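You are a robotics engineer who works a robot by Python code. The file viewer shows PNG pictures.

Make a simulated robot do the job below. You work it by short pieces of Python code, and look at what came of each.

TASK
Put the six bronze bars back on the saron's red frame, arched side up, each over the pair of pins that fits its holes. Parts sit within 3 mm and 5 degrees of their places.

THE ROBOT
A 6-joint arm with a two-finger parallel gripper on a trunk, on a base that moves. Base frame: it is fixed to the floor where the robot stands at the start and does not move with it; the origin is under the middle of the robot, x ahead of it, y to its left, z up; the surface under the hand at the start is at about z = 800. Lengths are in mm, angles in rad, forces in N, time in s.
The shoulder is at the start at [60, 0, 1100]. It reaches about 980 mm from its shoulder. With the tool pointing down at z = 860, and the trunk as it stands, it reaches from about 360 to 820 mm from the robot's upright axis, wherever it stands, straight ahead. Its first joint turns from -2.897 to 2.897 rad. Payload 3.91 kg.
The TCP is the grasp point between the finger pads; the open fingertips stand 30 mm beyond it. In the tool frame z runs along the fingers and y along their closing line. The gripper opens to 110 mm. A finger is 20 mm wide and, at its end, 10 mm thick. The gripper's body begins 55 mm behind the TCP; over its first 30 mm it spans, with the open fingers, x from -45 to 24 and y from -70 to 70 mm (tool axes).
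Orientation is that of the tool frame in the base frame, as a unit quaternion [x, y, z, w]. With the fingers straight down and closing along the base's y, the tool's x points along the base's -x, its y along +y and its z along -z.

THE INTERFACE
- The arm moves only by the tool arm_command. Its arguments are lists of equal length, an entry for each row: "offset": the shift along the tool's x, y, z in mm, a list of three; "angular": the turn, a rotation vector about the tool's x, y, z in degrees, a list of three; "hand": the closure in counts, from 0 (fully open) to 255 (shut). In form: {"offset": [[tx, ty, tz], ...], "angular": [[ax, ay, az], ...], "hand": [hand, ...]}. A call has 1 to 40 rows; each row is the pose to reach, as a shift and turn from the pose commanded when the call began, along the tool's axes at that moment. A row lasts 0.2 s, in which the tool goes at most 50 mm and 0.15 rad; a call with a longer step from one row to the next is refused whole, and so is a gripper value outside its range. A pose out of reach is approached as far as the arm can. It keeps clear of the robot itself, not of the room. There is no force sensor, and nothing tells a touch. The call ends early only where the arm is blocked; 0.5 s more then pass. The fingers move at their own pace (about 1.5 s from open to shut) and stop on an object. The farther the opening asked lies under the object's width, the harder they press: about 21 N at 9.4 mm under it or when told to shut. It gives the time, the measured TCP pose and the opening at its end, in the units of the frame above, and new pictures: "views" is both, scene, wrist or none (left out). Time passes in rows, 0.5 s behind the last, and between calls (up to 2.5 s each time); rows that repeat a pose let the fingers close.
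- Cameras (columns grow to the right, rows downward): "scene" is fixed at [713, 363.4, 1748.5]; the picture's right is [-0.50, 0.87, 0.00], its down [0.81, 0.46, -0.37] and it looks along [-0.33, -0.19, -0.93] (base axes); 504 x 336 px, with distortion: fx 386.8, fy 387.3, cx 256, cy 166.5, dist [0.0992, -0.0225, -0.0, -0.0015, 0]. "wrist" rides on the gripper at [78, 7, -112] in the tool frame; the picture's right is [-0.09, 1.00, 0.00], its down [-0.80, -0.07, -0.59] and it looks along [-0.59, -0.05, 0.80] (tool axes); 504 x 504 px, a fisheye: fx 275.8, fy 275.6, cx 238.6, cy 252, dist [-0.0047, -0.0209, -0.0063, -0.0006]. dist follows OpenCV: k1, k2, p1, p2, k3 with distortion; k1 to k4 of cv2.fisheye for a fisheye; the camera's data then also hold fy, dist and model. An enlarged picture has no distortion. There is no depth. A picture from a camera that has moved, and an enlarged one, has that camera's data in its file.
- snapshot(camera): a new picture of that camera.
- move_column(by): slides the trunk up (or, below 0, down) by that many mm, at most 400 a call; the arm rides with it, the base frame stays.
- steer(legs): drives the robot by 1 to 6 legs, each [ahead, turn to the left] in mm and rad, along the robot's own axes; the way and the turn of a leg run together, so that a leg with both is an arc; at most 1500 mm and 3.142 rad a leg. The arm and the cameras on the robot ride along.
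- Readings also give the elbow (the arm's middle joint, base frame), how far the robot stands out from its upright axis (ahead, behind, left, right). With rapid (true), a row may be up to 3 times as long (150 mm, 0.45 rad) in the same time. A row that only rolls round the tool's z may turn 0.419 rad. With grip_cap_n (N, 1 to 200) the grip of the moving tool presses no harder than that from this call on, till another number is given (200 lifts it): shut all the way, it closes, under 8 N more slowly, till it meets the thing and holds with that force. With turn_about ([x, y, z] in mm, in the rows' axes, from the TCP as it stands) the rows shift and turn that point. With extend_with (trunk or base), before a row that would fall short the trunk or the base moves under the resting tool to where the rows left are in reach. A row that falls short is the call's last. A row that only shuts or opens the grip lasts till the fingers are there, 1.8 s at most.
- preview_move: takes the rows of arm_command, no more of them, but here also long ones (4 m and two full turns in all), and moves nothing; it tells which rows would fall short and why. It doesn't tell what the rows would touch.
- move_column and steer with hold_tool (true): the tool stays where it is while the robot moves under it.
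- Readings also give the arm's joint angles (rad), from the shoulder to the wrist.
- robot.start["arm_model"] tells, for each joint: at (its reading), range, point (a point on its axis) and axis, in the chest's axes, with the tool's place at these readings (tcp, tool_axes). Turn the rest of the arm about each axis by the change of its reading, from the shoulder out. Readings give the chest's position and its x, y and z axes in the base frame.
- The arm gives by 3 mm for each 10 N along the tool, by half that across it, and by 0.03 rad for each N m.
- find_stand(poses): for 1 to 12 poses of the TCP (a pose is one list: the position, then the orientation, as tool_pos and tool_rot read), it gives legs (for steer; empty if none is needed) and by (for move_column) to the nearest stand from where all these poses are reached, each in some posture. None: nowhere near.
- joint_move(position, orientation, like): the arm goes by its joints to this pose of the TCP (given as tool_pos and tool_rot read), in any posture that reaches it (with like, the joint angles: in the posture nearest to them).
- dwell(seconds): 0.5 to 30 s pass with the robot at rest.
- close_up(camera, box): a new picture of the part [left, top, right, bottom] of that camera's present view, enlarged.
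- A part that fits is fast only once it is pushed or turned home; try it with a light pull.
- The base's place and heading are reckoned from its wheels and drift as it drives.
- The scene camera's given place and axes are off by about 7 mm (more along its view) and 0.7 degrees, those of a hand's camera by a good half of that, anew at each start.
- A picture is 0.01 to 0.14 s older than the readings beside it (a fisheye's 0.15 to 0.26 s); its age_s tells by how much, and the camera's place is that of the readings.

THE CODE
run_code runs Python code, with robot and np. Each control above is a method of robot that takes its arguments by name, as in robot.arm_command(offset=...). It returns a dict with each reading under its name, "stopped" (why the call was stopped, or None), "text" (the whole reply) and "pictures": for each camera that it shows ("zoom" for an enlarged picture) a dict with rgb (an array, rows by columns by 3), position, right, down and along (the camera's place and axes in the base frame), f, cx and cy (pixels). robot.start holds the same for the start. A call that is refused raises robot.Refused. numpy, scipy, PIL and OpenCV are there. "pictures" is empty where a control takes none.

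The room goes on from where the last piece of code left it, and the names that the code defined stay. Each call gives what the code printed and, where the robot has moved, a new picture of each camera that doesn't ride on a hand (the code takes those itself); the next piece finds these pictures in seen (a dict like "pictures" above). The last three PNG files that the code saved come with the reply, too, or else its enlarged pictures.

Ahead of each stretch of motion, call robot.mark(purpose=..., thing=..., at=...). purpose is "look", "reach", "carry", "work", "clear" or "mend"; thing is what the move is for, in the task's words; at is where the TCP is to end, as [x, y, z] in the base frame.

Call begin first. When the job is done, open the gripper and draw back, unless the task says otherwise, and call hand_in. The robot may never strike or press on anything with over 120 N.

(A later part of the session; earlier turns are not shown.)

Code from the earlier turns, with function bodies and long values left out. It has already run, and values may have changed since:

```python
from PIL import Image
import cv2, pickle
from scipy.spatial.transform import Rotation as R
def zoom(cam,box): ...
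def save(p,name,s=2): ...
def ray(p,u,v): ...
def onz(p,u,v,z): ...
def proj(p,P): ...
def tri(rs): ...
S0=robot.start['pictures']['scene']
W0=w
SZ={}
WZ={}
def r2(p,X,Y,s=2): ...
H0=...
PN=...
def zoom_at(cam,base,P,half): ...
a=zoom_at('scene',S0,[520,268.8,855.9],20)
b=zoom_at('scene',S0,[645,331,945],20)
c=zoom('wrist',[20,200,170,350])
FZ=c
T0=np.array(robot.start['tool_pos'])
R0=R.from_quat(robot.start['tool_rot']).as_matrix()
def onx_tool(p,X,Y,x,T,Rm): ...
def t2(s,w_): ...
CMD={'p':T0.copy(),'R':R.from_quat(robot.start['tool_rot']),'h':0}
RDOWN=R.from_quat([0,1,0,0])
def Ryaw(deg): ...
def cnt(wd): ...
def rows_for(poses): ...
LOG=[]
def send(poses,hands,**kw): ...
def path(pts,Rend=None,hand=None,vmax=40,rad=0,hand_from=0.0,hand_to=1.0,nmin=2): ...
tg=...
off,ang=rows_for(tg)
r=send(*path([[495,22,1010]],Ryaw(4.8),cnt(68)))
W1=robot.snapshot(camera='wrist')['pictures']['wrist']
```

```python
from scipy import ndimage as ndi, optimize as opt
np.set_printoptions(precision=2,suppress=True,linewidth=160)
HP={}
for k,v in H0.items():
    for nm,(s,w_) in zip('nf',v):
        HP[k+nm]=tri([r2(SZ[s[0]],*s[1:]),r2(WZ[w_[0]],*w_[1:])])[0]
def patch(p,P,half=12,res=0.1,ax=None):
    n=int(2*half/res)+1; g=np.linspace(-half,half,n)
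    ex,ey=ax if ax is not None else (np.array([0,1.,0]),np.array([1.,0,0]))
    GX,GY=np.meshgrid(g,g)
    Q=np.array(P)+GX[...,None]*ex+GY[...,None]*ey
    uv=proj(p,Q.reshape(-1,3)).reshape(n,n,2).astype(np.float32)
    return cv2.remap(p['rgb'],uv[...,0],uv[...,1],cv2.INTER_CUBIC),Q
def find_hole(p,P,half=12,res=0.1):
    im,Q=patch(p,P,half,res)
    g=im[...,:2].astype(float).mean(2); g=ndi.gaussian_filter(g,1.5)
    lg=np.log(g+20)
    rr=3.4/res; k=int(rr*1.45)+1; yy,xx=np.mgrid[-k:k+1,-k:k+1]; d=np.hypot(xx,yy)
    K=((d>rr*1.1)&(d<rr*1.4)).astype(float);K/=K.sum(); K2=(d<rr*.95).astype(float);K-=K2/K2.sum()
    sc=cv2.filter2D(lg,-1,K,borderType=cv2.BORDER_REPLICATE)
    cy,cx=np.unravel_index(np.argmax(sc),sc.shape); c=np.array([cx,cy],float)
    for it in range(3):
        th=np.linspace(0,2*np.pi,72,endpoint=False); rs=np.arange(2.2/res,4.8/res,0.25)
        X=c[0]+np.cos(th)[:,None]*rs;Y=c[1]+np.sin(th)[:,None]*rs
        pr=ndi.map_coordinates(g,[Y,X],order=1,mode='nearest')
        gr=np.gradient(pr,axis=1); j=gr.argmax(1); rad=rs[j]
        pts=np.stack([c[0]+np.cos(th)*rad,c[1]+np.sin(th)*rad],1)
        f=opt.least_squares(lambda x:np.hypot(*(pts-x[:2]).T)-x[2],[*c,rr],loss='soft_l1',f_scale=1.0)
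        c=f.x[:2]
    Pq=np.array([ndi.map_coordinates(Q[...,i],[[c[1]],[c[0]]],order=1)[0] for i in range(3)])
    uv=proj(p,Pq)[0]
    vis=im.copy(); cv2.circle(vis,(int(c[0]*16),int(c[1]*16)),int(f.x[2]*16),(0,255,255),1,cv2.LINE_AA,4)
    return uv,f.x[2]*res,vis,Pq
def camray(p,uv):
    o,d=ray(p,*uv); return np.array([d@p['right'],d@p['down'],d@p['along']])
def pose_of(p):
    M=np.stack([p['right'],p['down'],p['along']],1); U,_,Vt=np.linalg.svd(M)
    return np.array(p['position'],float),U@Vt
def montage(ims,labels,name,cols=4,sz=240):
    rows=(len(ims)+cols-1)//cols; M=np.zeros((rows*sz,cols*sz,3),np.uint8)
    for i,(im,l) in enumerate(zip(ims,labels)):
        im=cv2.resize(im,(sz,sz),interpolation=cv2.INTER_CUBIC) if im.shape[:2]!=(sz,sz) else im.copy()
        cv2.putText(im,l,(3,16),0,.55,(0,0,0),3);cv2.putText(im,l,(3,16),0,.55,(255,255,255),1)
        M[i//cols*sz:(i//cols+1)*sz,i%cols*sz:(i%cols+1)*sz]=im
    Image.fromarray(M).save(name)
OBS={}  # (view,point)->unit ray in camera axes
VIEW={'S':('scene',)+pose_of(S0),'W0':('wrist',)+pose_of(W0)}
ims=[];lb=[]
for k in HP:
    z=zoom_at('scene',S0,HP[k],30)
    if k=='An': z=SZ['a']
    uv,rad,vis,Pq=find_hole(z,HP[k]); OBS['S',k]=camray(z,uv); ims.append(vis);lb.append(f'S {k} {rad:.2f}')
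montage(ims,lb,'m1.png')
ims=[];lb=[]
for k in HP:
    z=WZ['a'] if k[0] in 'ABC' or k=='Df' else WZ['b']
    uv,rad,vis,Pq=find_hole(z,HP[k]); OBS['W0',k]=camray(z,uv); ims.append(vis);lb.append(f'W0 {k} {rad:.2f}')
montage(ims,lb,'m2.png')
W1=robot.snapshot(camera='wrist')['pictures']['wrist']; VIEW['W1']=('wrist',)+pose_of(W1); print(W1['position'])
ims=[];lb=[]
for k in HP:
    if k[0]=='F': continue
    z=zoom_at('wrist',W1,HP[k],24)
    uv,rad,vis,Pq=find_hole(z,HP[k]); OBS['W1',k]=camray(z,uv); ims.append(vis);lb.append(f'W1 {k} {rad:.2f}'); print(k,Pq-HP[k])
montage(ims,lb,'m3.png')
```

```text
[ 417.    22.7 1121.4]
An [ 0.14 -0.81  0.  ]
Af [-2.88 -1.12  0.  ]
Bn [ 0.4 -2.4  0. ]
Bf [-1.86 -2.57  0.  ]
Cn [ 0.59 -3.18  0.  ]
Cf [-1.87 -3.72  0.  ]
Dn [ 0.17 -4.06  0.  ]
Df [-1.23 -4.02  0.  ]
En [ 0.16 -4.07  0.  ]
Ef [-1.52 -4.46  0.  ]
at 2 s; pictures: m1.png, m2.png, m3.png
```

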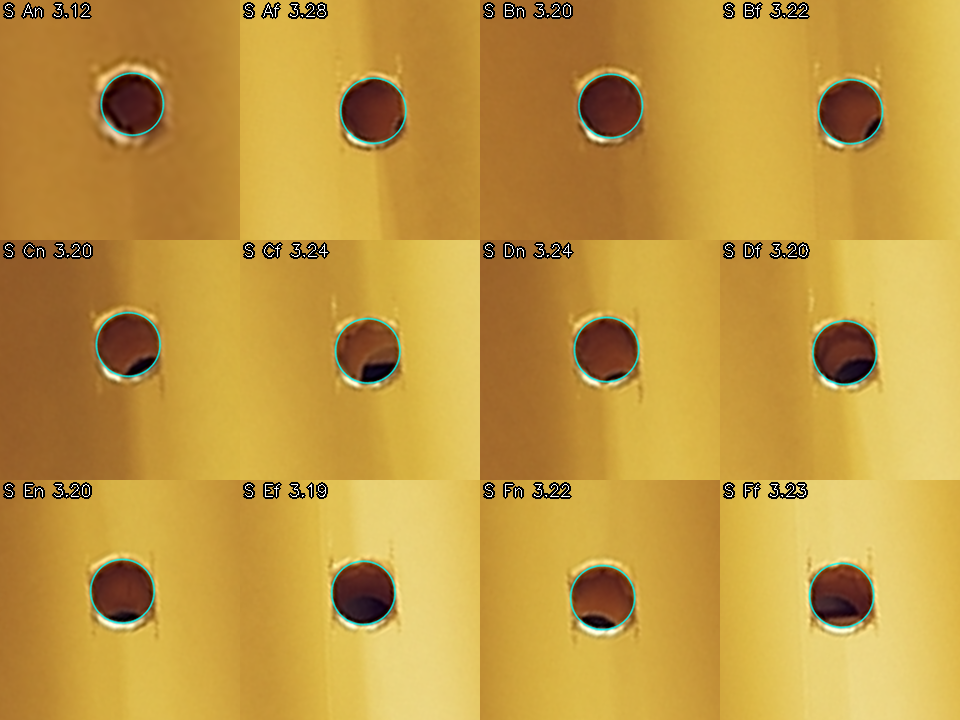

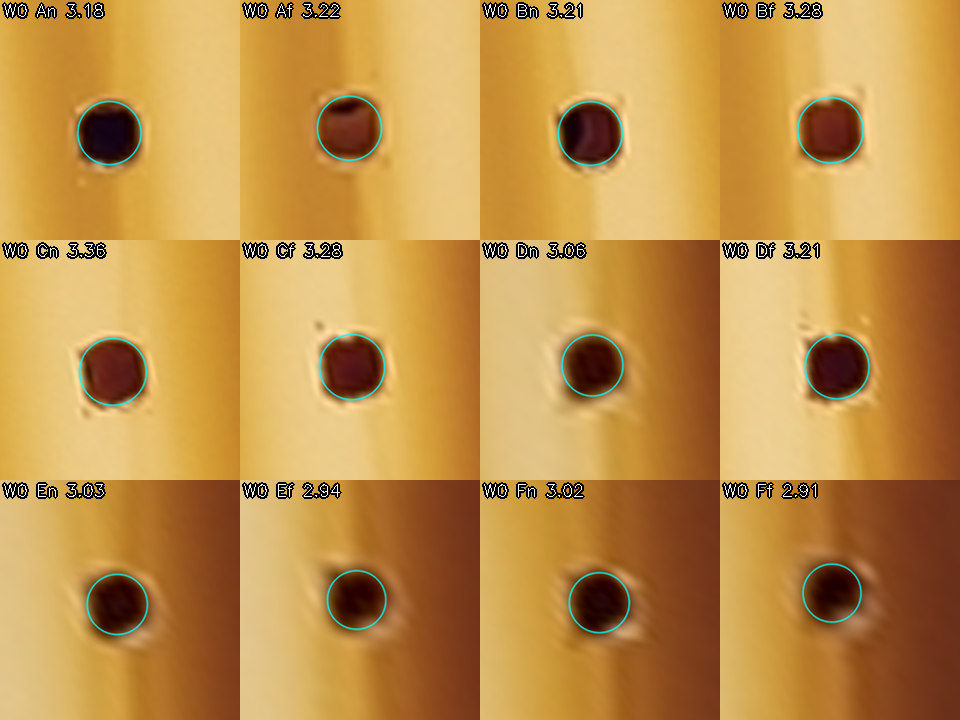

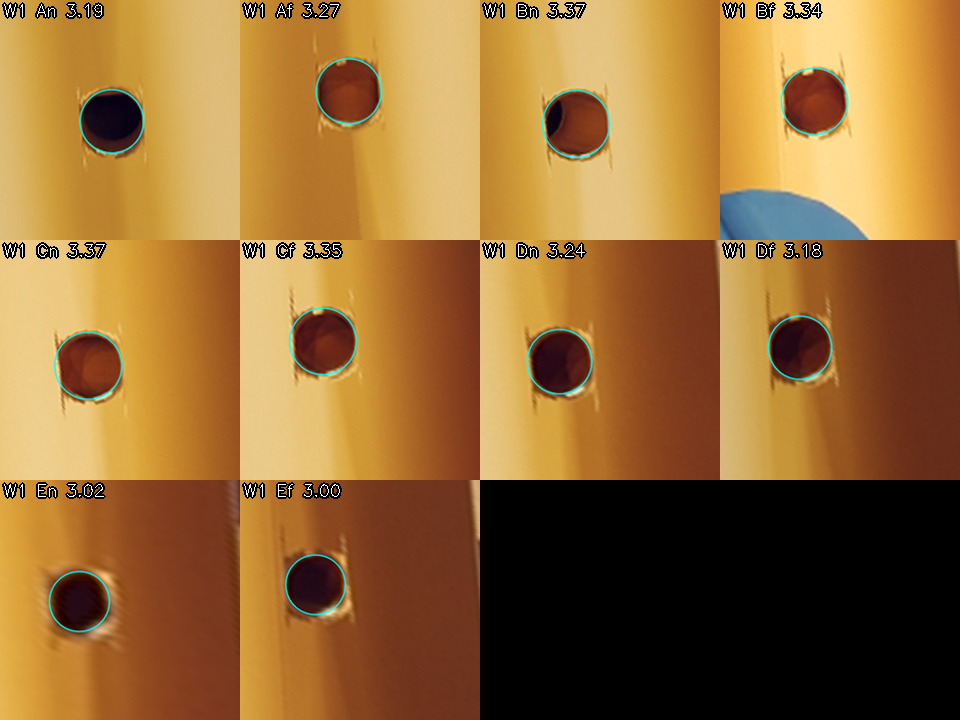

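```python
FL1=zoom('wrist',[120,200,200,280]); save(FL1,'t1.png')
FR1=zoom('wrist',[285,185,365,265]); save(FR1,'t2.png')
SF1=zoom('scene',[130,100,210,160]); save(SF1,'t3.png')
T1=np.array(r['tool_pos']); R1=R.from_quat(r['tool_rot']).as_matrix(); print(r['tool_rot'])
```

```text
[-0.04, 0.999, 0.001, 0.001]
at 2 s; pictures: t1.png, t2.png, t3.png
```

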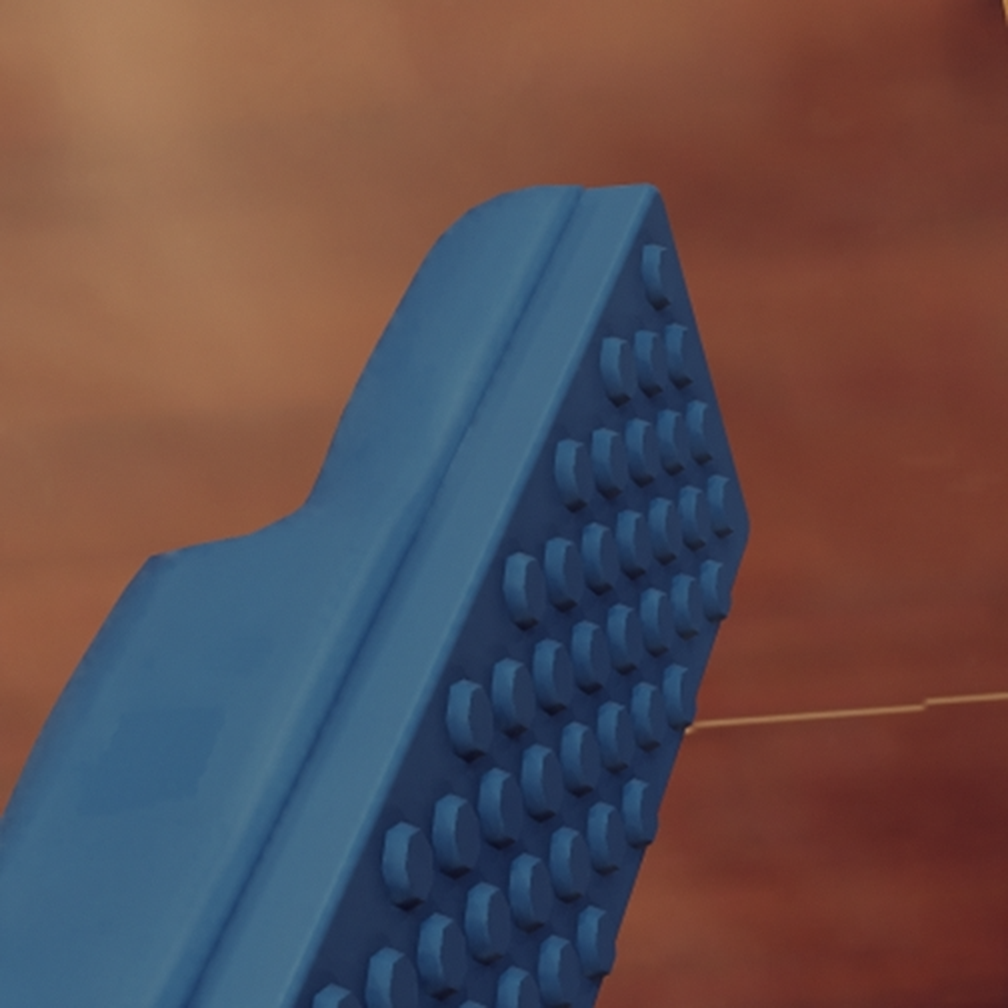

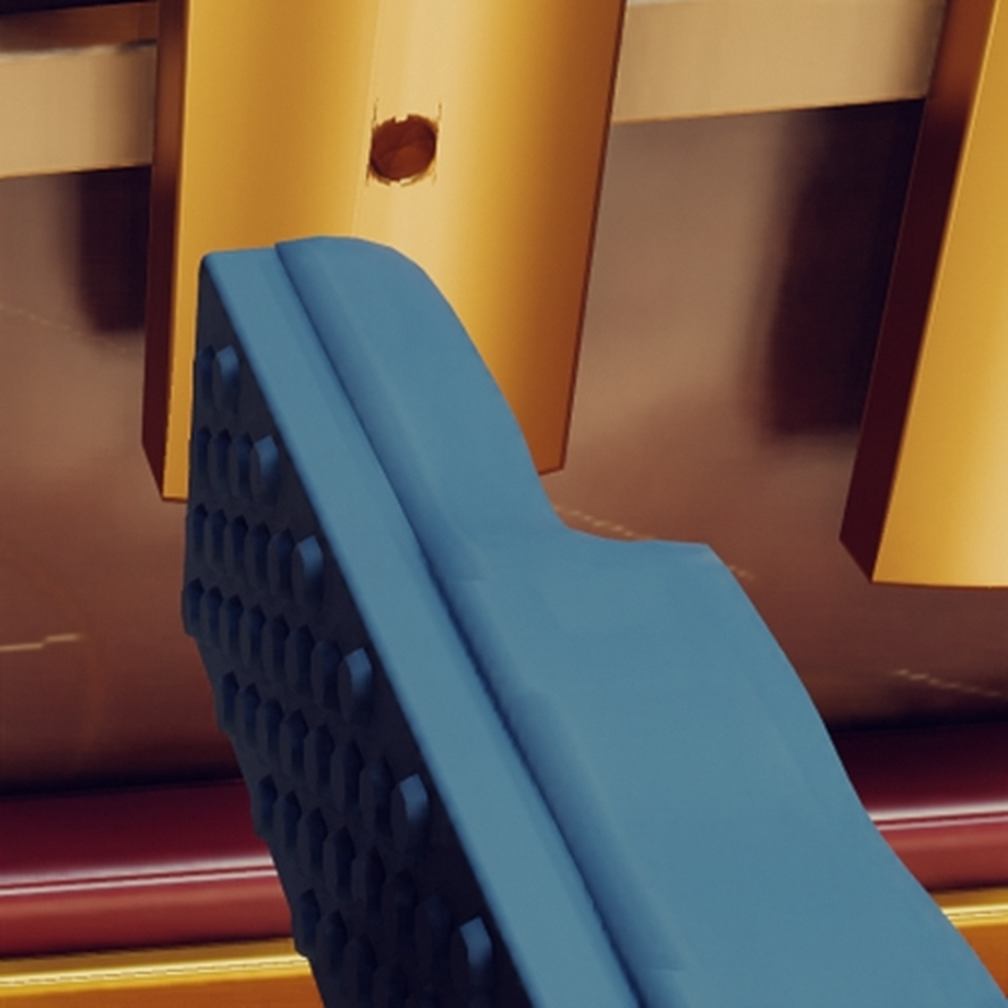

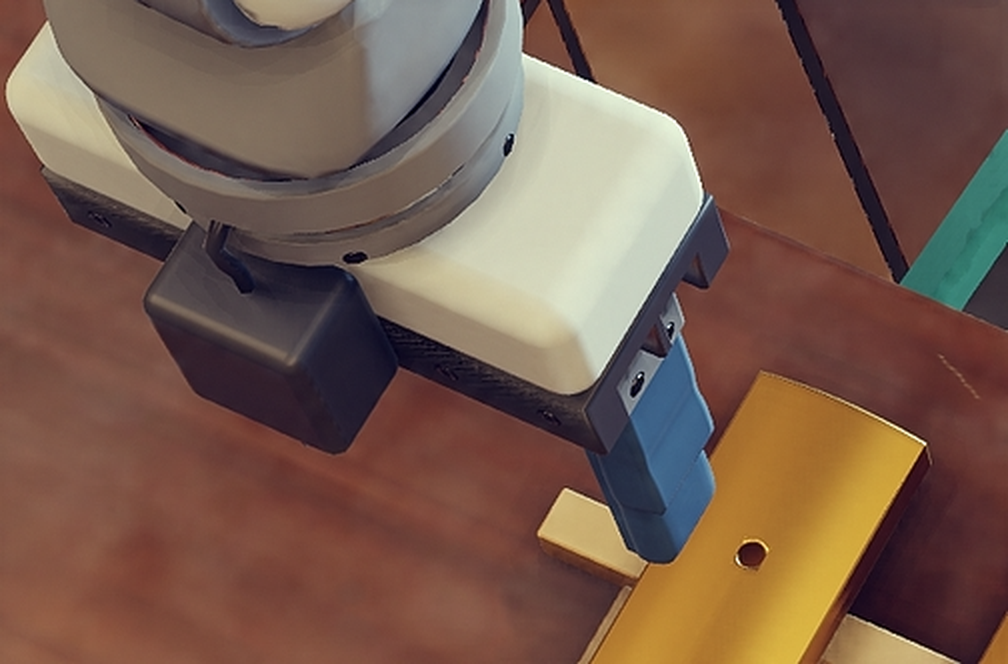

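```python
# camera axes in tool frame (nominal), from the start pose
oc0,Mc0=pose_of(W0); CT_o=R0.T@(oc0-T0); CT_R=R0.T@Mc0; print(CT_o,CT_R)
def cr2(p,X,Y): return camray(p,((X+.5)/2-.5,(Y+.5)/2-.5))
def tips(Rc=np.eye(3)):
    out={}
    for nm,sg,a,b in [('Ln',-1,cr2(FZ,846,197),cr2(FL1,655,184)),('Lf',-1,cr2(FZ,891,325),cr2(FL1,749,528)),('Rn',1,cr2(WZ['c'],270,324),cr2(FR1,204,254)),('Rf',1,cr2(WZ['c'],258,408),cr2(FR1,182,622))]:
        P,e=tri([(CT_o-np.array([0,sg*109.8/2,0]),CT_R@Rc@a),(CT_o-np.array([0,sg*68.7/2,0]),CT_R@Rc@b)])
        out[nm]=P; print(nm,P,np.array(e))
    return out
tips()
for k,(s,w_) in PN.items():
    HP[k]=tri([r2(SZ[s[0]],*s[1:]),r2(WZ['c'],*w_)])[0]
    OBS['S',k]=cr2(SZ[s[0]],*s[1:]); OBS['W0',k]=cr2(WZ['c'],*w_)
SIG={}
def bundle(verbose=True,pose_sig=(0.3,0.1),extra=None):
    names=sorted({k for v,k in OBS if sum(1 for vv,kk in OBS if kk==k)>=2}); wv=[v for v in VIEW if VIEW[v][0]=='wrist']
    ix={k:i for i,k in enumerate(names)}
    x0=np.r_[np.zeros(12+6*len(wv)),np.concatenate([HP[k] for k in names])]
    keys=[(v,k) for v,k in OBS if k in ix]
    def cams(x):
        C={}
        for v,(t,o,M) in VIEW.items():
            if t=='scene': C[v]=(o+x[0:3],M@R.from_rotvec(np.radians(x[3:6])).as_matrix())
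            else:
                j=12+6*wv.index(v); dR=R.from_rotvec(np.radians(x[j+3:j+6])).as_matrix()
                lever=M@CT_R.T@CT_o
                C[v]=(o-lever+x[j:j+3]+dR@(lever+M@x[6:9]),dR@M@R.from_rotvec(np.radians(x[9:12])).as_matrix())
        return C
    D=np.array([OBS[q] for q in keys]); pi=np.array([ix[k] for v,k in keys])
    sg=np.array([SIG.get(q,0.15 if q[1][0].isupper() else 0.5) for q in keys])
    def res(x,raw=False):
        C=cams(x); P=x[12+6*len(wv):].reshape(-1,3)
        O=np.array([C[v][0] for v,k in keys]); Dw=np.einsum('nij,nj->ni',np.array([C[v][1] for v,k in keys]),D)
        e=np.cross(P[pi]-O,Dw)
        if raw: return e
        pr=np.r_[x[0:3]/6,x[3:6]/.6,x[6:9]/3,x[9:12]/.4,(x[12:12+6*len(wv)].reshape(-1,6)/np.repeat(pose_sig,3)).ravel()]
        ex=extra({k:P[i] for k,i in ix.items()}) if extra else []
        return np.r_[(e/sg[:,None]).ravel(),pr,ex]
    f=opt.least_squares(res,x0); x=f.x
    P=x[12+6*len(wv):].reshape(-1,3)
    for k in names: HP[k]=P[ix[k]].copy()
    e=np.linalg.norm(res(x,True),axis=1)
    if verbose:
        print('scene',x[:6],'wrist',x[6:12],'cost',f.cost)
        for v in wv: print(v,x[12+6*wv.index(v):18+6*wv.index(v)])
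        print('worst',[(keys[i],round(e[i],2)) for i in np.argsort(-e)[:8]],'rms',np.sqrt((e**2).mean()))
    global CAL,CAMS; CAL=x[:12].copy(); CAMS=cams(x)
bundle()
for k in sorted(HP): print(k,HP[k])
for b in 'ABCDEF': print(b,np.linalg.norm(HP[b+'f']-HP[b+'n']),np.degrees(np.arctan2(*(HP[b+'f']-HP[b+'n'])[[1,0]])))
tips(R.from_rotvec(np.radians(CAL[9:12])).as_matrix())
```

```text
[  77.4    7.7 -112.5] [[-0.09 -0.8  -0.59]
 [ 1.   -0.07 -0.05]
 [ 0.   -0.59  0.8 ]]
Ln [12.33 -0.74 16.8 ] [0.12 0.12]
Lf [-6.09 -0.09 15.18] [0.15 0.15]
Rn [14.7   0.45 13.64] [0.17 0.17]
Rf [-3.04 -0.23 10.91] [0.53 0.53]
scene [-0.36  3.72 11.94 -0.58 -0.21 -0.15] wrist [-0.34 -1.51  2.58  0.28 -0.48 -0.08] cost 15.738570140813586
W0 [ 0.07 -0.03 -0.17  0.05 -0.01 -0.04]
W1 [-0.07  0.02  0.14 -0.08  0.02  0.03]
worst [(('W0', 'n1t'), np.float64(0.72)), (('S', 'n1t'), np.float64(0.72)), (('W0', 'n4b'), np.float64(0.6)), (('S', 'n4b'), np.float64(0.6)), (('W0', 'n1b'), np.float64(0.58)), (('S', 'n1b'), np.float64(0.58)), (('W0', 'f2t'), np.float64(0.45)), (('S', 'f2t'), np.float64(0.45))] rms 0.2520647314216582
Af [551.34  28.62 837.82]
An [441.66  19.51 837.97]
Bf [539.07 109.54 839.12]
Bn [440.42 101.4  838.92]
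Cf [543.26 191.8  835.56]
Cn [422.71 181.81 835.09]
Df [522.8  272.1  839.05]
Dn [429.54 264.42 838.44]
Ef [521.58 353.78 837.08]
En [417.26 345.34 836.47]
Ff [520.27 435.71 834.61]
Fn [405.07 426.38 834.32]
f1b [775.93  90.94 918.31]
f1t [776.17  90.73 946.4 ]
f2b [773.2  154.54 918.51]
f2t [773.76 154.75 947.37]
n1b [682.59  83.01 916.89]
n1t [683.18  83.09 946.69]
n2b [675.14 146.53 917.78]
n2t [675.21 146.81 946.72]
n4b [658.84 272.84 915.89]
n4t [658.88 273.04 945.74]
n5b [651.23 336.01 916.22]
n5t [650.9  335.96 945.87]
n6b [643.28 399.05 916.1 ]
n6t [642.83 399.22 945.79]
A 110.05581314623942 4.746523971388014
B 98.98752073257062 4.713484887813385
C 120.96229176318668 4.734809005163037
D 93.58016961658403 4.706736892460355
E 104.66000047343564 4.625881281504332
F 115.57540336634744 4.630594356129519
Ln [13.44 -1.74 16.4 ] [0.12 0.12]
Lf [-4.95 -1.17 14.91] [0.16 0.16]
Rn [15.12 -0.61 14.5 ] [0.17 0.17]
Rf [-2.66 -1.35 11.84] [0.54 0.54]
at 2 s; pictures: none, as the robot has not moved
```

```python
FOBS=[(-1,1,109.8,cr2(FZ,846,197),.3),(-1,-1,109.8,cr2(FZ,891,325),.3),(1,1,109.8,cr2(WZ['c'],270,324),.5),(1,-1,109.8,cr2(WZ['c'],258,408),1.0),
      (-1,1,68.5,cr2(FL1,655,184),.2),(-1,-1,68.5,cr2(FL1,749,528),.2),(1,1,68.5,cr2(FR1,204,254),.2),(1,-1,68.5,cr2(FR1,182,622),.5)]
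def bundle(verbose=True,pose_sig=(0.3,0.1),extra=None):
    names=sorted({k for v,k in OBS if sum(1 for vv,kk in OBS if kk==k)>=2}); wv=[v for v in VIEW if VIEW[v][0]=='wrist']
    ix={k:i for i,k in enumerate(names)}; n0=14; n1=n0+6*len(wv)
    x0=np.r_[np.zeros(n1),np.concatenate([HP[k] for k in names])]; x0[12]=9.5
    keys=[(v,k) for v,k in OBS if k in ix]
    def cams(x):
        C={}
        for v,(t,o,M) in VIEW.items():
            if t=='scene': C[v]=(o+x[0:3],M@R.from_rotvec(np.radians(x[3:6])).as_matrix())
            else:
                j=n0+6*wv.index(v); dR=R.from_rotvec(np.radians(x[j+3:j+6])).as_matrix()
                Rt=M@CT_R.T
                C[v]=(o-Rt@CT_o+x[j:j+3]+dR@Rt@(CT_o+x[6:9]),dR@M@R.from_rotvec(np.radians(x[9:12])).as_matrix())
        return C
    D=np.array([OBS[q] for q in keys]); pi=np.array([ix[k] for v,k in keys])
    sg=np.array([SIG.get(q,0.15 if q[1][0].isupper() else 0.5) for q in keys])
    def res(x,raw=False):
        C=cams(x); P=x[n1:].reshape(-1,3)
        O=np.array([C[v][0] for v,k in keys]); Dw=np.einsum('nij,nj->ni',np.array([C[v][1] for v,k in keys]),D)
        e=np.cross(P[pi]-O,Dw)
        Rc=CT_R@R.from_rotvec(np.radians(x[9:12])).as_matrix()
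        fe=np.array([np.cross(np.array([nf*x[12],sd*(wd/2+x[13]),30])-CT_o-x[6:9],Rc@d) for sd,nf,wd,d,s in FOBS])
        if raw: return e,fe
        pr=np.r_[x[0:3]/10,x[3:6]/.6,x[6:9]/10,x[9:12]/.4,(x[12]-9.5)/1,x[13]/1,(x[n0:n1].reshape(-1,6)/np.repeat(pose_sig,3)).ravel()]
        ex=extra({k:P[i] for k,i in ix.items()}) if extra else []
        return np.r_[(e/sg[:,None]).ravel(),(fe/np.array([q[4] for q in FOBS])[:,None]).ravel(),pr,ex]
    f=opt.least_squares(res,x0); x=f.x
    P=x[n1:].reshape(-1,3)
    for k in names: HP[k]=P[ix[k]].copy()
    e,fe=res(x,True); e=np.linalg.norm(e,axis=1)
    if verbose:
        print('scene',x[:6],'wrist',x[6:12],'finger',x[12:14],'cost',round(f.cost,1),'finger res',np.linalg.norm(fe,axis=1))
        for v in wv: print(v,x[n0+6*wv.index(v):n0+6+6*wv.index(v)])
        print('worst',[(keys[i],float(round(e[i],2))) for i in np.argsort(-e)[:8]],'rms',np.sqrt((e**2).mean()))
    global CAL,CAMS; CAL=x[:12].copy(); CAMS=cams(x)
def fix(p,view=None):
    """picture with the calibrated camera pose"""
    q=dict(p); o,M=pose_of(p)
    if view: o,M=CAMS[view]
    elif np.linalg.norm(o-S0['position'])<1: o,M=CAMS['S']
    else: o=o+M@CT_R.T@CAL[6:9]; M=M@R.from_rotvec(np.radians(CAL[9:12])).as_matrix()
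    q['position']=o; q['right'],q['down'],q['along']=M.T; return q
bundle()
for k in sorted(HP): print(k,HP[k])
for b in 'ABCDEF': print(b,np.linalg.norm(HP[b+'f']-HP[b+'n']),np.degrees(np.arctan2(*(HP[b+'f']-HP[b+'n'])[[1,0]])))
def t2(s,w_): 
    P,e=tri([r2(fix(SZ[s[0]]),*s[1:]),r2(fix(WZ[w_[0]],'W0'),*w_[1:])]); return P,float(np.round(e[0],1))
print('A corners',t2(('a',391,45),('a',91,358)),t2(('a',508,96),('a',236,324)),t2(('a',87,558),('a',182,970)),t2(('a',211,615),('a',290,952)))
print('C corners',t2(('b',379,36),('a',643,189)),t2(('b',496,88),('a',814,149)),t2(('b',90,590),('a',589,926)),t2(('b',216,651),('a',709,907)))
print('slat ends',t2(('a',250,127),('a',21,541)),t2(('a',230,160),('a',29,586)),t2(('a',101,380),('a',79,832)),t2(('a',79,411),('a',85,871)))
print('slat other',t2(('c',736,280),('b',663,617)),t2(('c',649,509),('b',568,804)))
print('scratch',t2(('c',745,108),('b',694,445)),t2(('c',796,267),('b',706,569)))
print('ridge',R1.T@(tri([r2(fix(SF1),704,450),r2(fix(FR1,'W1'),708,545)])[0]-T1))
AZ1=zoom('wrist',[170,50,290,240]); save(AZ1,'t1.png')
PZ1=zoom('wrist',[425,270,503,360]); save(PZ1,'t2.png')
```

```text
scene [ 4.74  3.95  3.72 -0.7  -0.07  0.  ] wrist [-4.33  0.78 14.16  0.27 -0.49  0.16] finger [9.69 0.72] cost 16.1 finger res [0.25 0.14 0.29 0.4  0.04 0.12 0.1  0.63]
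W0 [ 0.02 -0.08 -0.05  0.06  0.   -0.03]
W1 [-0.02  0.08  0.05 -0.09  0.    0.04]
worst [(('W0', 'n1t'), 0.71), (('S', 'n1t'), 0.71), (('W0', 'n1b'), 0.61), (('S', 'n1b'), 0.61), (('W0', 'n4b'), 0.59), (('S', 'n4b'), 0.59), (('W0', 'f1b'), 0.46), (('S', 'f1b'), 0.46)] rms 0.24932944783557265
Af [555.88  30.36 825.73]
An [445.85  21.59 825.79]
Bf [543.84 111.55 827.19]
Bn [444.87 103.73 826.9 ]
Cf [548.32 194.06 823.78]
Cn [427.38 184.46 823.22]
Df [528.06 274.68 827.44]
Dn [434.49 267.3  826.76]
Ef [527.11 356.63 825.62]
En [422.44 348.51 824.95]
Ff [526.07 438.84 823.32]
Fn [410.5  429.86 822.97]
f1b [781.3   91.89 906.61]
f1t [781.51  91.62 934.79]
f2b [778.77 155.7  906.94]
f2t [779.31 155.84 935.9 ]
n1b [687.62  84.27 905.19]
n1t [688.18  84.28 935.09]
n2b [680.36 148.01 906.2 ]
n2t [680.42 148.22 935.23]
n4b [664.46 274.78 904.56]
n4t [664.47 274.9  934.5 ]
n5b [657.04 338.18 905.01]
n5t [656.69 338.05 934.76]
n6b [649.28 401.45 905.03]
n6t [648.8  401.56 934.81]
A 110.37674247754114 4.5549309822403945
B 99.28046053157335 4.518578623977064
C 121.32571423726229 4.538645959764054
D 93.8635158093567 4.510925887499518
E 104.98003152982798 4.432427620259171
F 115.92390087620042 4.4428892666337685
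A corners (array([403.41,  -3.4 , 822.18]), 0.2) (array([399.63,  40.86, 821.52]), 0.1) (array([601.84,  11.48, 822.08]), 0.0) (array([598.03,  55.79, 822.07]), 0.3)
C corners (array([380.41, 158.25, 818.85]), 0.4) (array([377.04, 204.16, 819.45]), 0.0) (array([598.83, 175.02, 820.77]), 0.1) (array([595.48, 221.26, 820.41]), 0.1)
slat ends (array([448.81, -32.79, 810.33]), 0.2) (array([462.16, -32.03, 809.84]), 0.3) (array([547.58, -25.3 , 806.71]), 0.2) (array([561.12, -23.9 , 811.46]), 0.3)
slat other (array([407.72, 484.71, 807.73]), 0.2) (array([507.38, 492.62, 807.46]), 0.2)
scratch (array([335.21, 459.15, 797.82]), 0.1) (array([387.17, 505.18, 797.43]), 0.2)
ridge [ 7.79 47.6   5.06]
at 2 s; pictures: t1.png, t2.png
```

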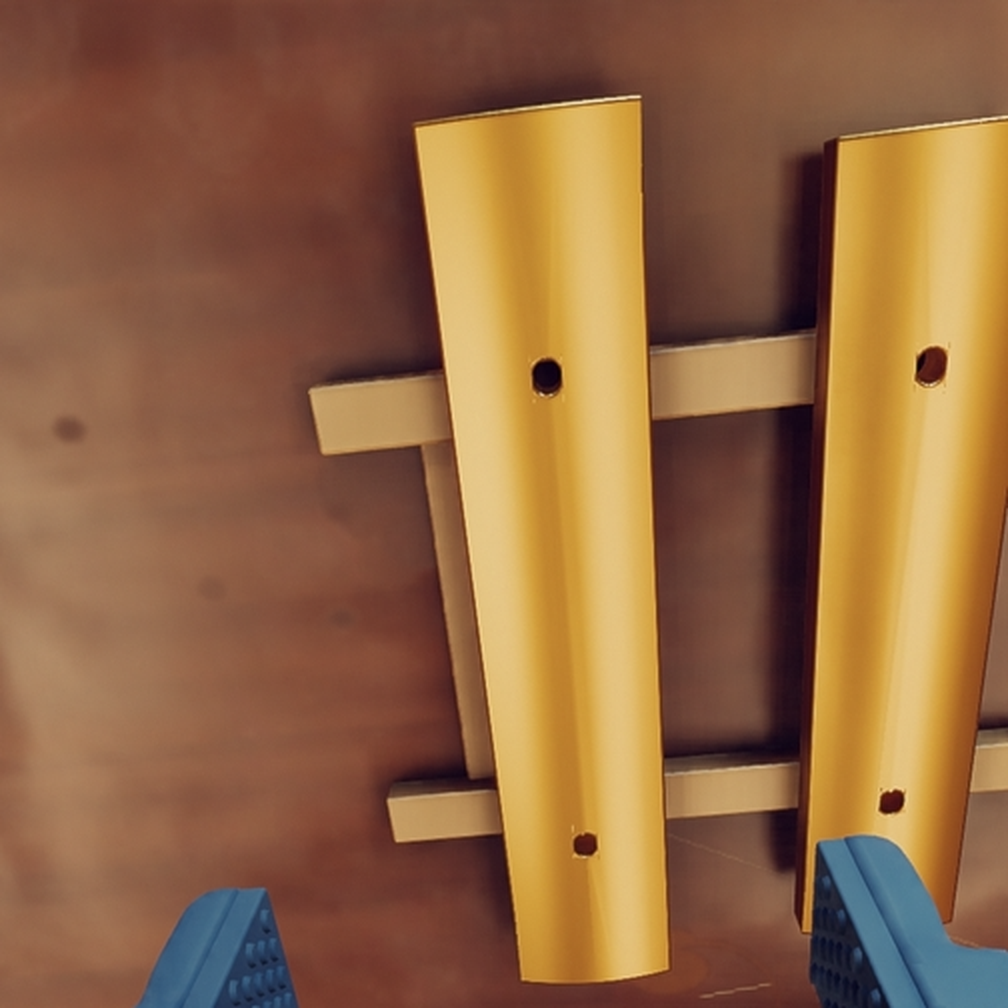

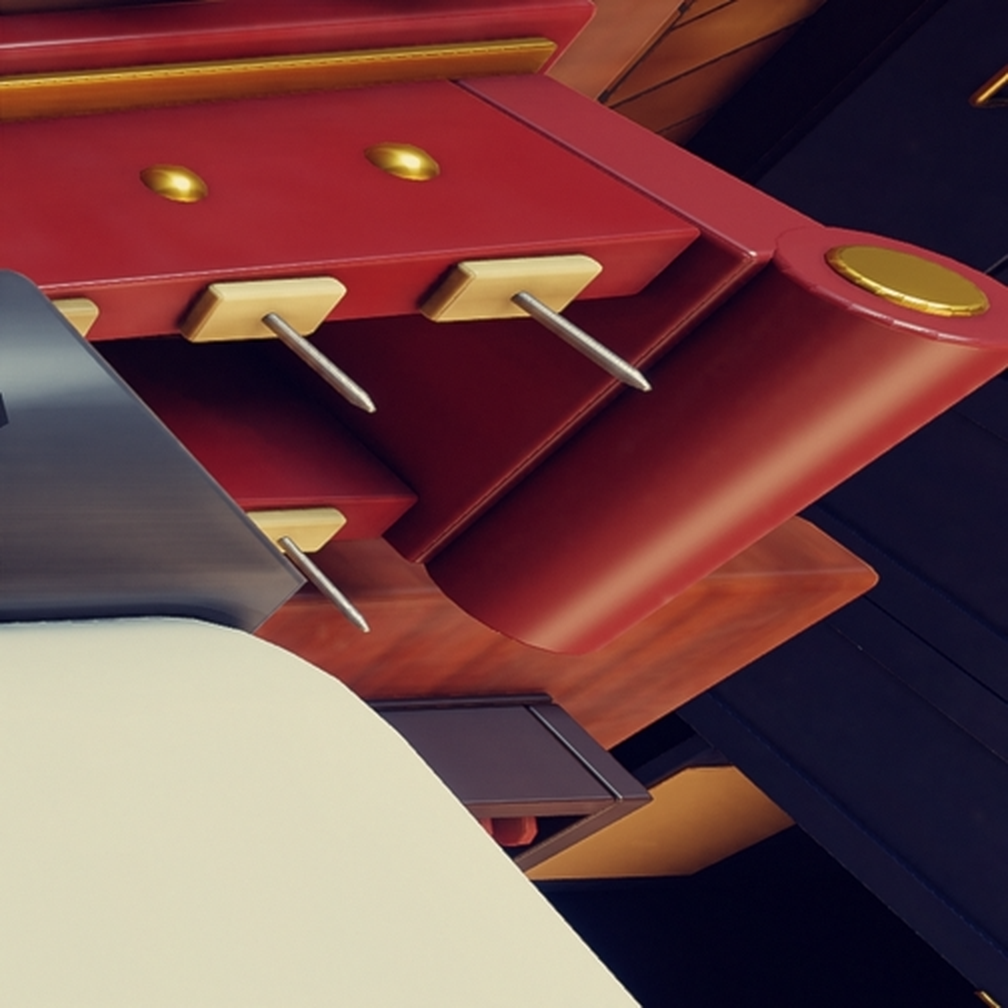

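```python
for k,(X,Y) in dict(n5t=(373,409),n6t=(648,388),f6t=(366,629),n5b=(269,319),n6b=(519,298),f6b=(285,541)).items():
    OBS['W1',k]=cr2(PZ1,X,Y)
OBS['W0','f6t']=cr2(WZ['c'],703,569);OBS['W0','f6b']=cr2(WZ['c'],667,537)
HP['f6t']=np.array([770,410,935.]);HP['f6b']=np.array([770,410,905.])
bundle()
print({k:HP[k] for k in ['An','Af','n6t','f6t','f6b']})
# cross piece beside bar A
def plane(p,a,b):
    o,d1=r2(p,*a);_,d2=r2(p,*b);n=np.cross(d1,d2);return o,n/np.linalg.norm(n)
o1,n1=plane(fix(SZ['a']),(293,198),(166,408))
for q in [(420,445),(468,777)]:
    o,d=r2(fix(AZ1,'W1'),*q); print('cross piece edge',o+d*((o1-o)@n1)/(d@n1))
c=(HP['An']+HP['Af'])/2; yawA=np.degrees(np.arctan2(*(HP['Af']-HP['An'])[[1,0]])); print(c,yawA)
ax=np.array([np.cos(np.radians(yawA)),np.sin(np.radians(yawA)),0])
g=np.array([c[0],c[1]-0.7,839.5])+2*ax
robot.mark(purpose='reach',thing='bronze bar for the fourth pair of pins',at=g.tolist())
r=send(*path([[g[0],g[1],900],g],Ryaw(yawA+0.15),cnt(68),rad=30))
```

```text
scene [ 4.33  4.07  3.89 -0.72 -0.09 -0.01] wrist [-4.3   0.72 14.14  0.26 -0.46  0.17] finger [9.69 0.72] cost 17.3 finger res [0.25 0.14 0.28 0.39 0.04 0.12 0.1  0.63]
W0 [ 0.02 -0.07 -0.06  0.05  0.01 -0.03]
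W1 [-0.02  0.07  0.05 -0.08  0.    0.03]
worst [(('W0', 'n1t'), 0.72), (('S', 'n1t'), 0.72), (('W0', 'n1b'), 0.61), (('S', 'n1b'), 0.61), (('W0', 'n4b'), 0.57), (('S', 'n4b'), 0.57), (('W0', 'f1b'), 0.46), (('S', 'f1b'), 0.46)] rms 0.25043602056871783
{'An': array([445.87,  21.67, 825.88]), 'Af': array([555.88,  30.45, 825.81]), 'n6t': array([648.63, 401.7 , 935.01]), 'f6t': array([769.01, 410.8 , 935.37]), 'f6b': array([770.02, 412.12, 904.94])}
cross piece edge [462.03  -9.66 799.3 ]
cross piece edge [545.05  -2.48 803.81]
[500.87  26.06 825.84] 4.561461697244906
t 3.6 stopped None pos [503.6, 26.1, 839.2] err [ 0.7  0.6 -0.3] rot err deg [0.12, -0.11, -0.13] width 68.7
at 4 s; pictures: scene
```

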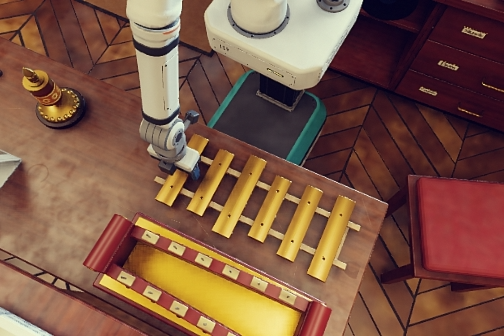

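```python
def look_holes(view,keys,half=34,name='m1.png'):
    Wn=robot.snapshot(camera='wrist')['pictures']['wrist']; VIEW[view]=('wrist',)+pose_of(Wn); Wf=fix(Wn)
    ims=[];lb=[]
    for k in keys:
        z=zoom_at('wrist',Wf,HP[k],half)
        uv,rad,vis,Pq=find_hole(fix(z),HP[k],half=8,res=1/15); OBS[view,k]=camray(z,uv); ims.append(vis);lb.append(f'{view} {k} {rad:.2f}'); print(k,Pq-HP[k],round(rad,2))
    if ims: montage(ims,lb,name)
    return Wn
W2=look_holes('W2',['An','Af','Bn','Cn']); save(W2,'w.png')
```

```text
An [-0.63  0.69  0.  ] 3.27
Af [-1.89  0.63 -0.  ] 3.13
Bn [-0.81 -0.62  0.  ] 3.49
Cn [-0.43 -1.4   0.  ] 3.1
at 4 s; pictures: m1.png, w.png
```

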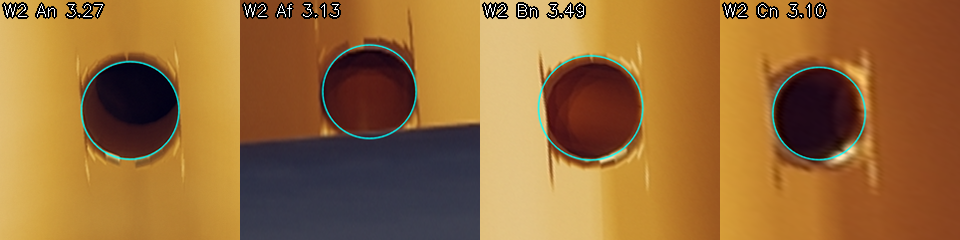

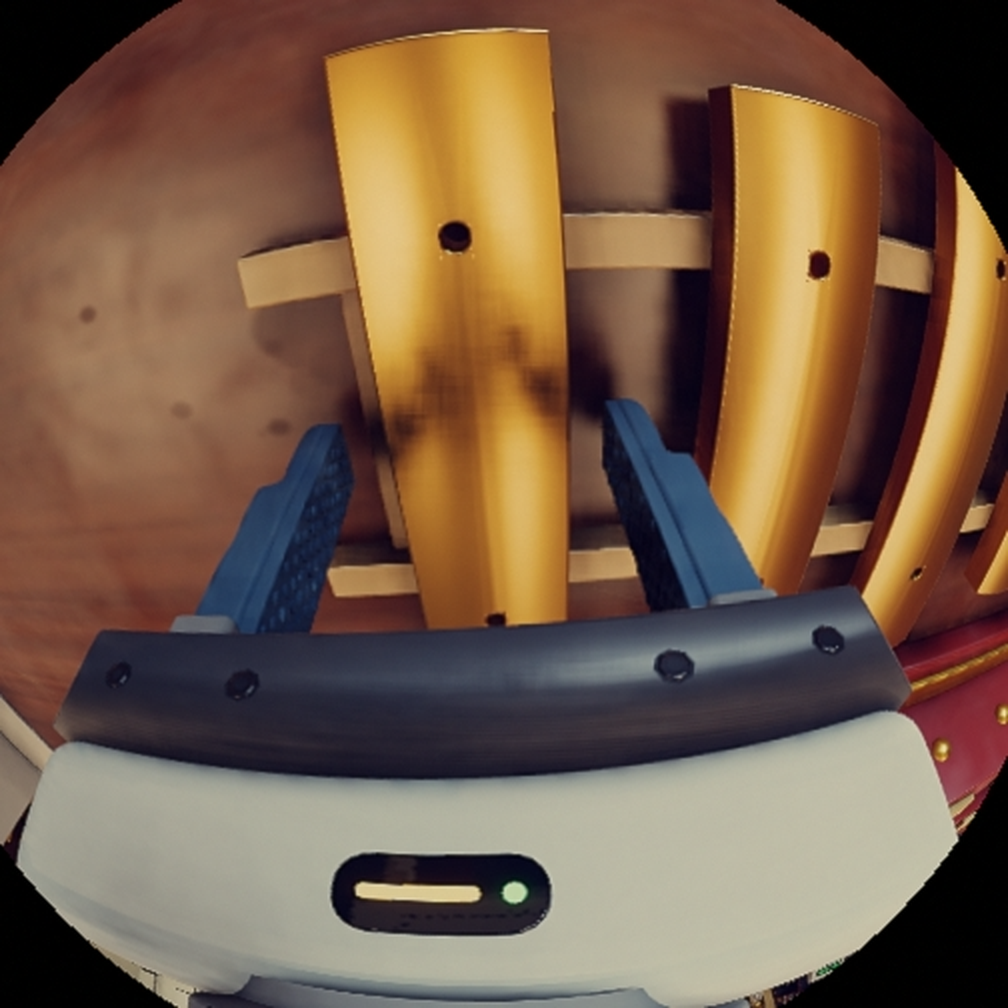

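```python
z=zoom_at('wrist',fix(W2),HP['Cf'],25); uv,rad,vis,Pq=find_hole(fix(z),HP['Cf'],half=8,res=1/15); print(Pq-HP['Cf'],rad); OBS['W2','Cf']=camray(z,uv); save(vis,'t1.png',1)
SIG['W2','Af']=0.25;SIG['W2','Cf']=0.25;SIG['W2','Cn']=0.25
bundle()
def tool_of(view):
    o,M=CAMS[view]; Rc=CT_R@R.from_rotvec(np.radians(CAL[9:12])).as_matrix(); Rt=M@Rc.T
    return o-Rt@(CT_o+CAL[6:9]),Rt
Tt,Rt=tool_of('W2'); print(Tt)
for k in ['An','Af']: print(k,HP[k],Rt.T@(HP[k]-Tt))
for b in 'ABCDEF': print(b,(HP[b+'f']+HP[b+'n'])/2,np.linalg.norm(HP[b+'f']-HP[b+'n']),np.degrees(np.arctan2(*(HP[b+'f']-HP[b+'n'])[[1,0]])))
```

```text
[-1.8  -1.59  0.  ] 3.05728748609179
scene [ 6.27  4.73  6.71 -0.71  0.01 -0.08] wrist [-4.55  0.46 14.06  0.37 -0.38  0.19] finger [9.68 0.7 ] cost 19.8 finger res [0.25 0.11 0.27 0.37 0.05 0.12 0.09 0.65]
W0 [ 0.06 -0.18  0.07  0.06 -0.01 -0.03]
W1 [-0.13  0.28 -0.22 -0.1   0.01  0.03]
W2 [ 0.06 -0.11  0.14  0.02  0.01  0.  ]
worst [(('W0', 'n1t'), 0.71), (('S', 'n1t'), 0.71), (('W0', 'n1b'), 0.62), (('S', 'n1b'), 0.62), (('W0', 'n4b'), 0.57), (('S', 'n4b'), 0.57), (('W0', 'f1b'), 0.48), (('S', 'f1b'), 0.48)] rms 0.24420971203397968
[502.42  24.87 839.07]
An [445.63  22.04 824.1 ] [56.87  1.62 14.88]
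Af [556.15  30.92 823.95] [-54.01   1.79  15.22]
A [500.89  26.48 824.02] 110.87930830454356 4.595216865505046
B [494.27 108.52 825.35] 99.78315886319358 4.554963901817216
C [487.69 190.53 822.04] 121.90703854743106 4.570590342652648
D [481.03 272.63 825.82] 94.30123389438772 4.549222690785825
E [474.43 354.59 824.16] 105.4674506466761 4.4752240266226435
F [467.84 436.75 822.12] 116.45545433611183 4.4895314241604884
at 4 s; pictures: t1.png
```

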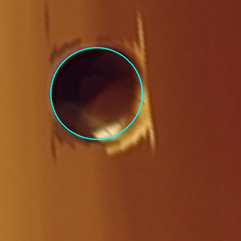

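```python
for k in sorted(HP):
    if k[0] in 'nf': print(k,HP[k])
def pinfit(verbose=True):
    ks=[k for k in HP if k[0] in 'nf' and k[2]=='t' and sum(1 for vv,kk in OBS if kk==k)>=2]
    def model(x,k):
        i=int(k[1])-1; ex=np.array([np.cos(x[2]),np.sin(x[2])]); ey=np.array([-ex[1],ex[0]])
        return x[:2]+ey*x[3]*i+ex*(x[4]+x[5]*i)/2*(1 if k[0]=='f' else -1)
    f=opt.least_squares(lambda x:np.concatenate([model(x,k)-HP[k][:2] for k in ks]),[735,88,.08,63.5,94,5.5])
    zt=np.mean([HP[k][2] for k in ks])
    if verbose: print('pin model',f.x,'yaw',np.degrees(f.x[2]),'tip z',zt,'res',{k:np.round(HP[k][:2]-model(f.x,k),1).tolist() for k in ks})
    return {s+str(i):np.r_[model(f.x,s+str(i)),zt] for s in 'nf' for i in range(1,7)}
PM=pinfit()
robot.mark(purpose='reach',thing='bronze bar for the fourth pair of pins',at=(CMD['p']+[0,1.2,-.5]).tolist())
p=CMD['p']+[-0.1,1.2,-0.5]
r=send([(p,CMD['R'])]*2,[CMD['h'],255])
```

```text
f1b [782.66  92.77 904.95]
f1t [782.89  92.45 933.27]
f2b [780.08 156.88 905.4 ]
f2t [780.64 156.97 934.48]
f6b [771.47 414.72 903.37]
f6t [770.48 413.31 933.99]
n1b [688.54  85.04 903.65]
n1t [689.13  85.   933.69]
n2b [681.2  149.08 904.79]
n2t [681.28 149.23 933.95]
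n4b [665.13 276.44 903.37]
n4t [665.17 276.51 933.46]
n5b [657.66 340.16 903.56]
n5t [657.19 340.03 933.96]
n6b [649.79 403.8  903.6 ]
n6t [649.27 403.8  934.01]
pin model [736.02  88.93   0.08  64.16  94.12   5.51] yaw 4.660337507966248 tip z 933.8501349233662 res {'n1t': [0.0, -0.1], 'n2t': [0.1, 0.4], 'n4t': [-0.1, 0.2], 'n5t': [-0.1, 0.0], 'n6t': [-0.0, 0.1], 'f1t': [-0.0, -0.3], 'f2t': [0.2, 0.0], 'f6t': [-0.1, -0.3]}
t 5.4 stopped None pos [502.2, 26.1, 839.4] err [-0.6 -0.6  0.4] rot err deg [0.0, -0.11, -0.13] width 45.1
at 5 s; pictures: scene
```

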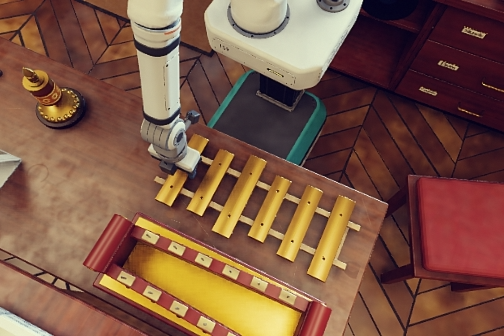

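```python
def tool_cam(p):
    """picture with the camera's pose in the tool frame"""
    q=dict(p); M=CT_R@R.from_rotvec(np.radians(CAL[9:12])).as_matrix()
    q['position']=CT_o+CAL[6:9]; q['right'],q['down'],q['along']=M.T; return q
def inhand(b,guess,name='m2.png'):
    Wn=robot.snapshot(camera='wrist')['pictures']['wrist']; out=[];ims=[];rays=[]
    for P in guess:
        z=zoom_at('wrist',tool_cam(Wn),P,34); uv,rad,vis,Pq=find_hole(tool_cam(z),P,half=8,res=1/15)
        out.append(Pq);ims.append(vis[::-1]);rays.append(ray(tool_cam(z),*uv))
    montage(ims,['near','far'],name)
    s=np.linalg.norm(HP[b+'f']-HP[b+'n']); o=rays[0][0]
    a=[d/d[2] for _,d in rays]; h=s/np.linalg.norm(a[0]-a[1]); Q=[o+h*x for x in a]
    print('in hand at guessed z',out[0],out[1],'| level fit',Q[0],Q[1])
    return Q,Wn
GA=[Rt.T@(HP[k]-Tt) for k in ['An','Af']]
QA,W3=inhand('A',GA)
def slot_pose(i,Q,z):
    n,f=PM['n%d'%i],PM['f%d'%i]
    yaw=np.arctan2(*(f-n)[[1,0]]); d=RDOWN.apply(Q[1]-Q[0]); yaw-=np.arctan2(d[1],d[0])
    Rr=Ryaw(np.degrees(yaw)); p=(n+f)/2-Rr.apply((Q[0]+Q[1])/2); p[2]=z
    return p,Rr
p,Rr=slot_pose(4,QA,982); print(p,Rr.as_euler('zyx',degrees=True))
robot.mark(purpose='carry',thing='bronze bar for the fourth pair of pins',at=[p[0],p[1],934])
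c0=CMD['p'].copy()
r=send(*path([[c0[0],c0[1],1000],[p[0],p[1],1000],p],Rr,255,vmax=42,rad=[110,30]))
```

```text
in hand at guessed z [56.31 -0.31 14.88] [-56.73  -0.14  15.22] | level fit [56.57 -0.18 13.09] [-54.31   0.01  13.09]
[721.5  280.95 982.  ] [175.44   0.   180.  ]
t 9.9 stopped None pos [721.1, 279.4, 981.8] err [-0.4 -1.6 -0.2] rot err deg [0.0, 0.0, 0.02] width 45.1
at 10 s; pictures: scene, m2.png
```

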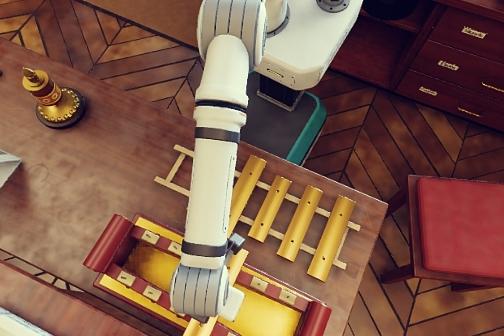

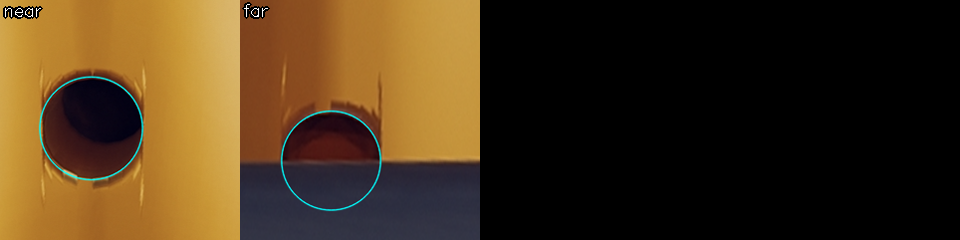

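```python
QA2,W4=inhand('A',QA); save(W4,'w.png'); VIEW['W4']=('wrist',)+pose_of(W4)
ims=[];lb=[];Z4={}
for k in ['n2','n3','n5','n6','f2','f3','f5','f6']:
    P=PM[k]-[0,0,12]; z=zoom_at('wrist',fix(W4),P,40); Z4[k]=z
    im=z['rgb'].copy()
    for q in proj(fix(z),np.array([PM[k],PM[k]-[0,0,30]])): cv2.circle(im,(int(q[0]),int(q[1])),3,(0,255,0),1)
    ims.append(im);lb.append(k)
montage(ims,lb,'m1.png',sz=378)
```

```text
in hand at guessed z [56.8  -0.02 13.09] [-53.63   0.27  13.09] | level fit [56.74 -0.05 13.55] [-54.14   0.24  13.55]
at 10 s; pictures: m2.png, w.png, m1.png
```

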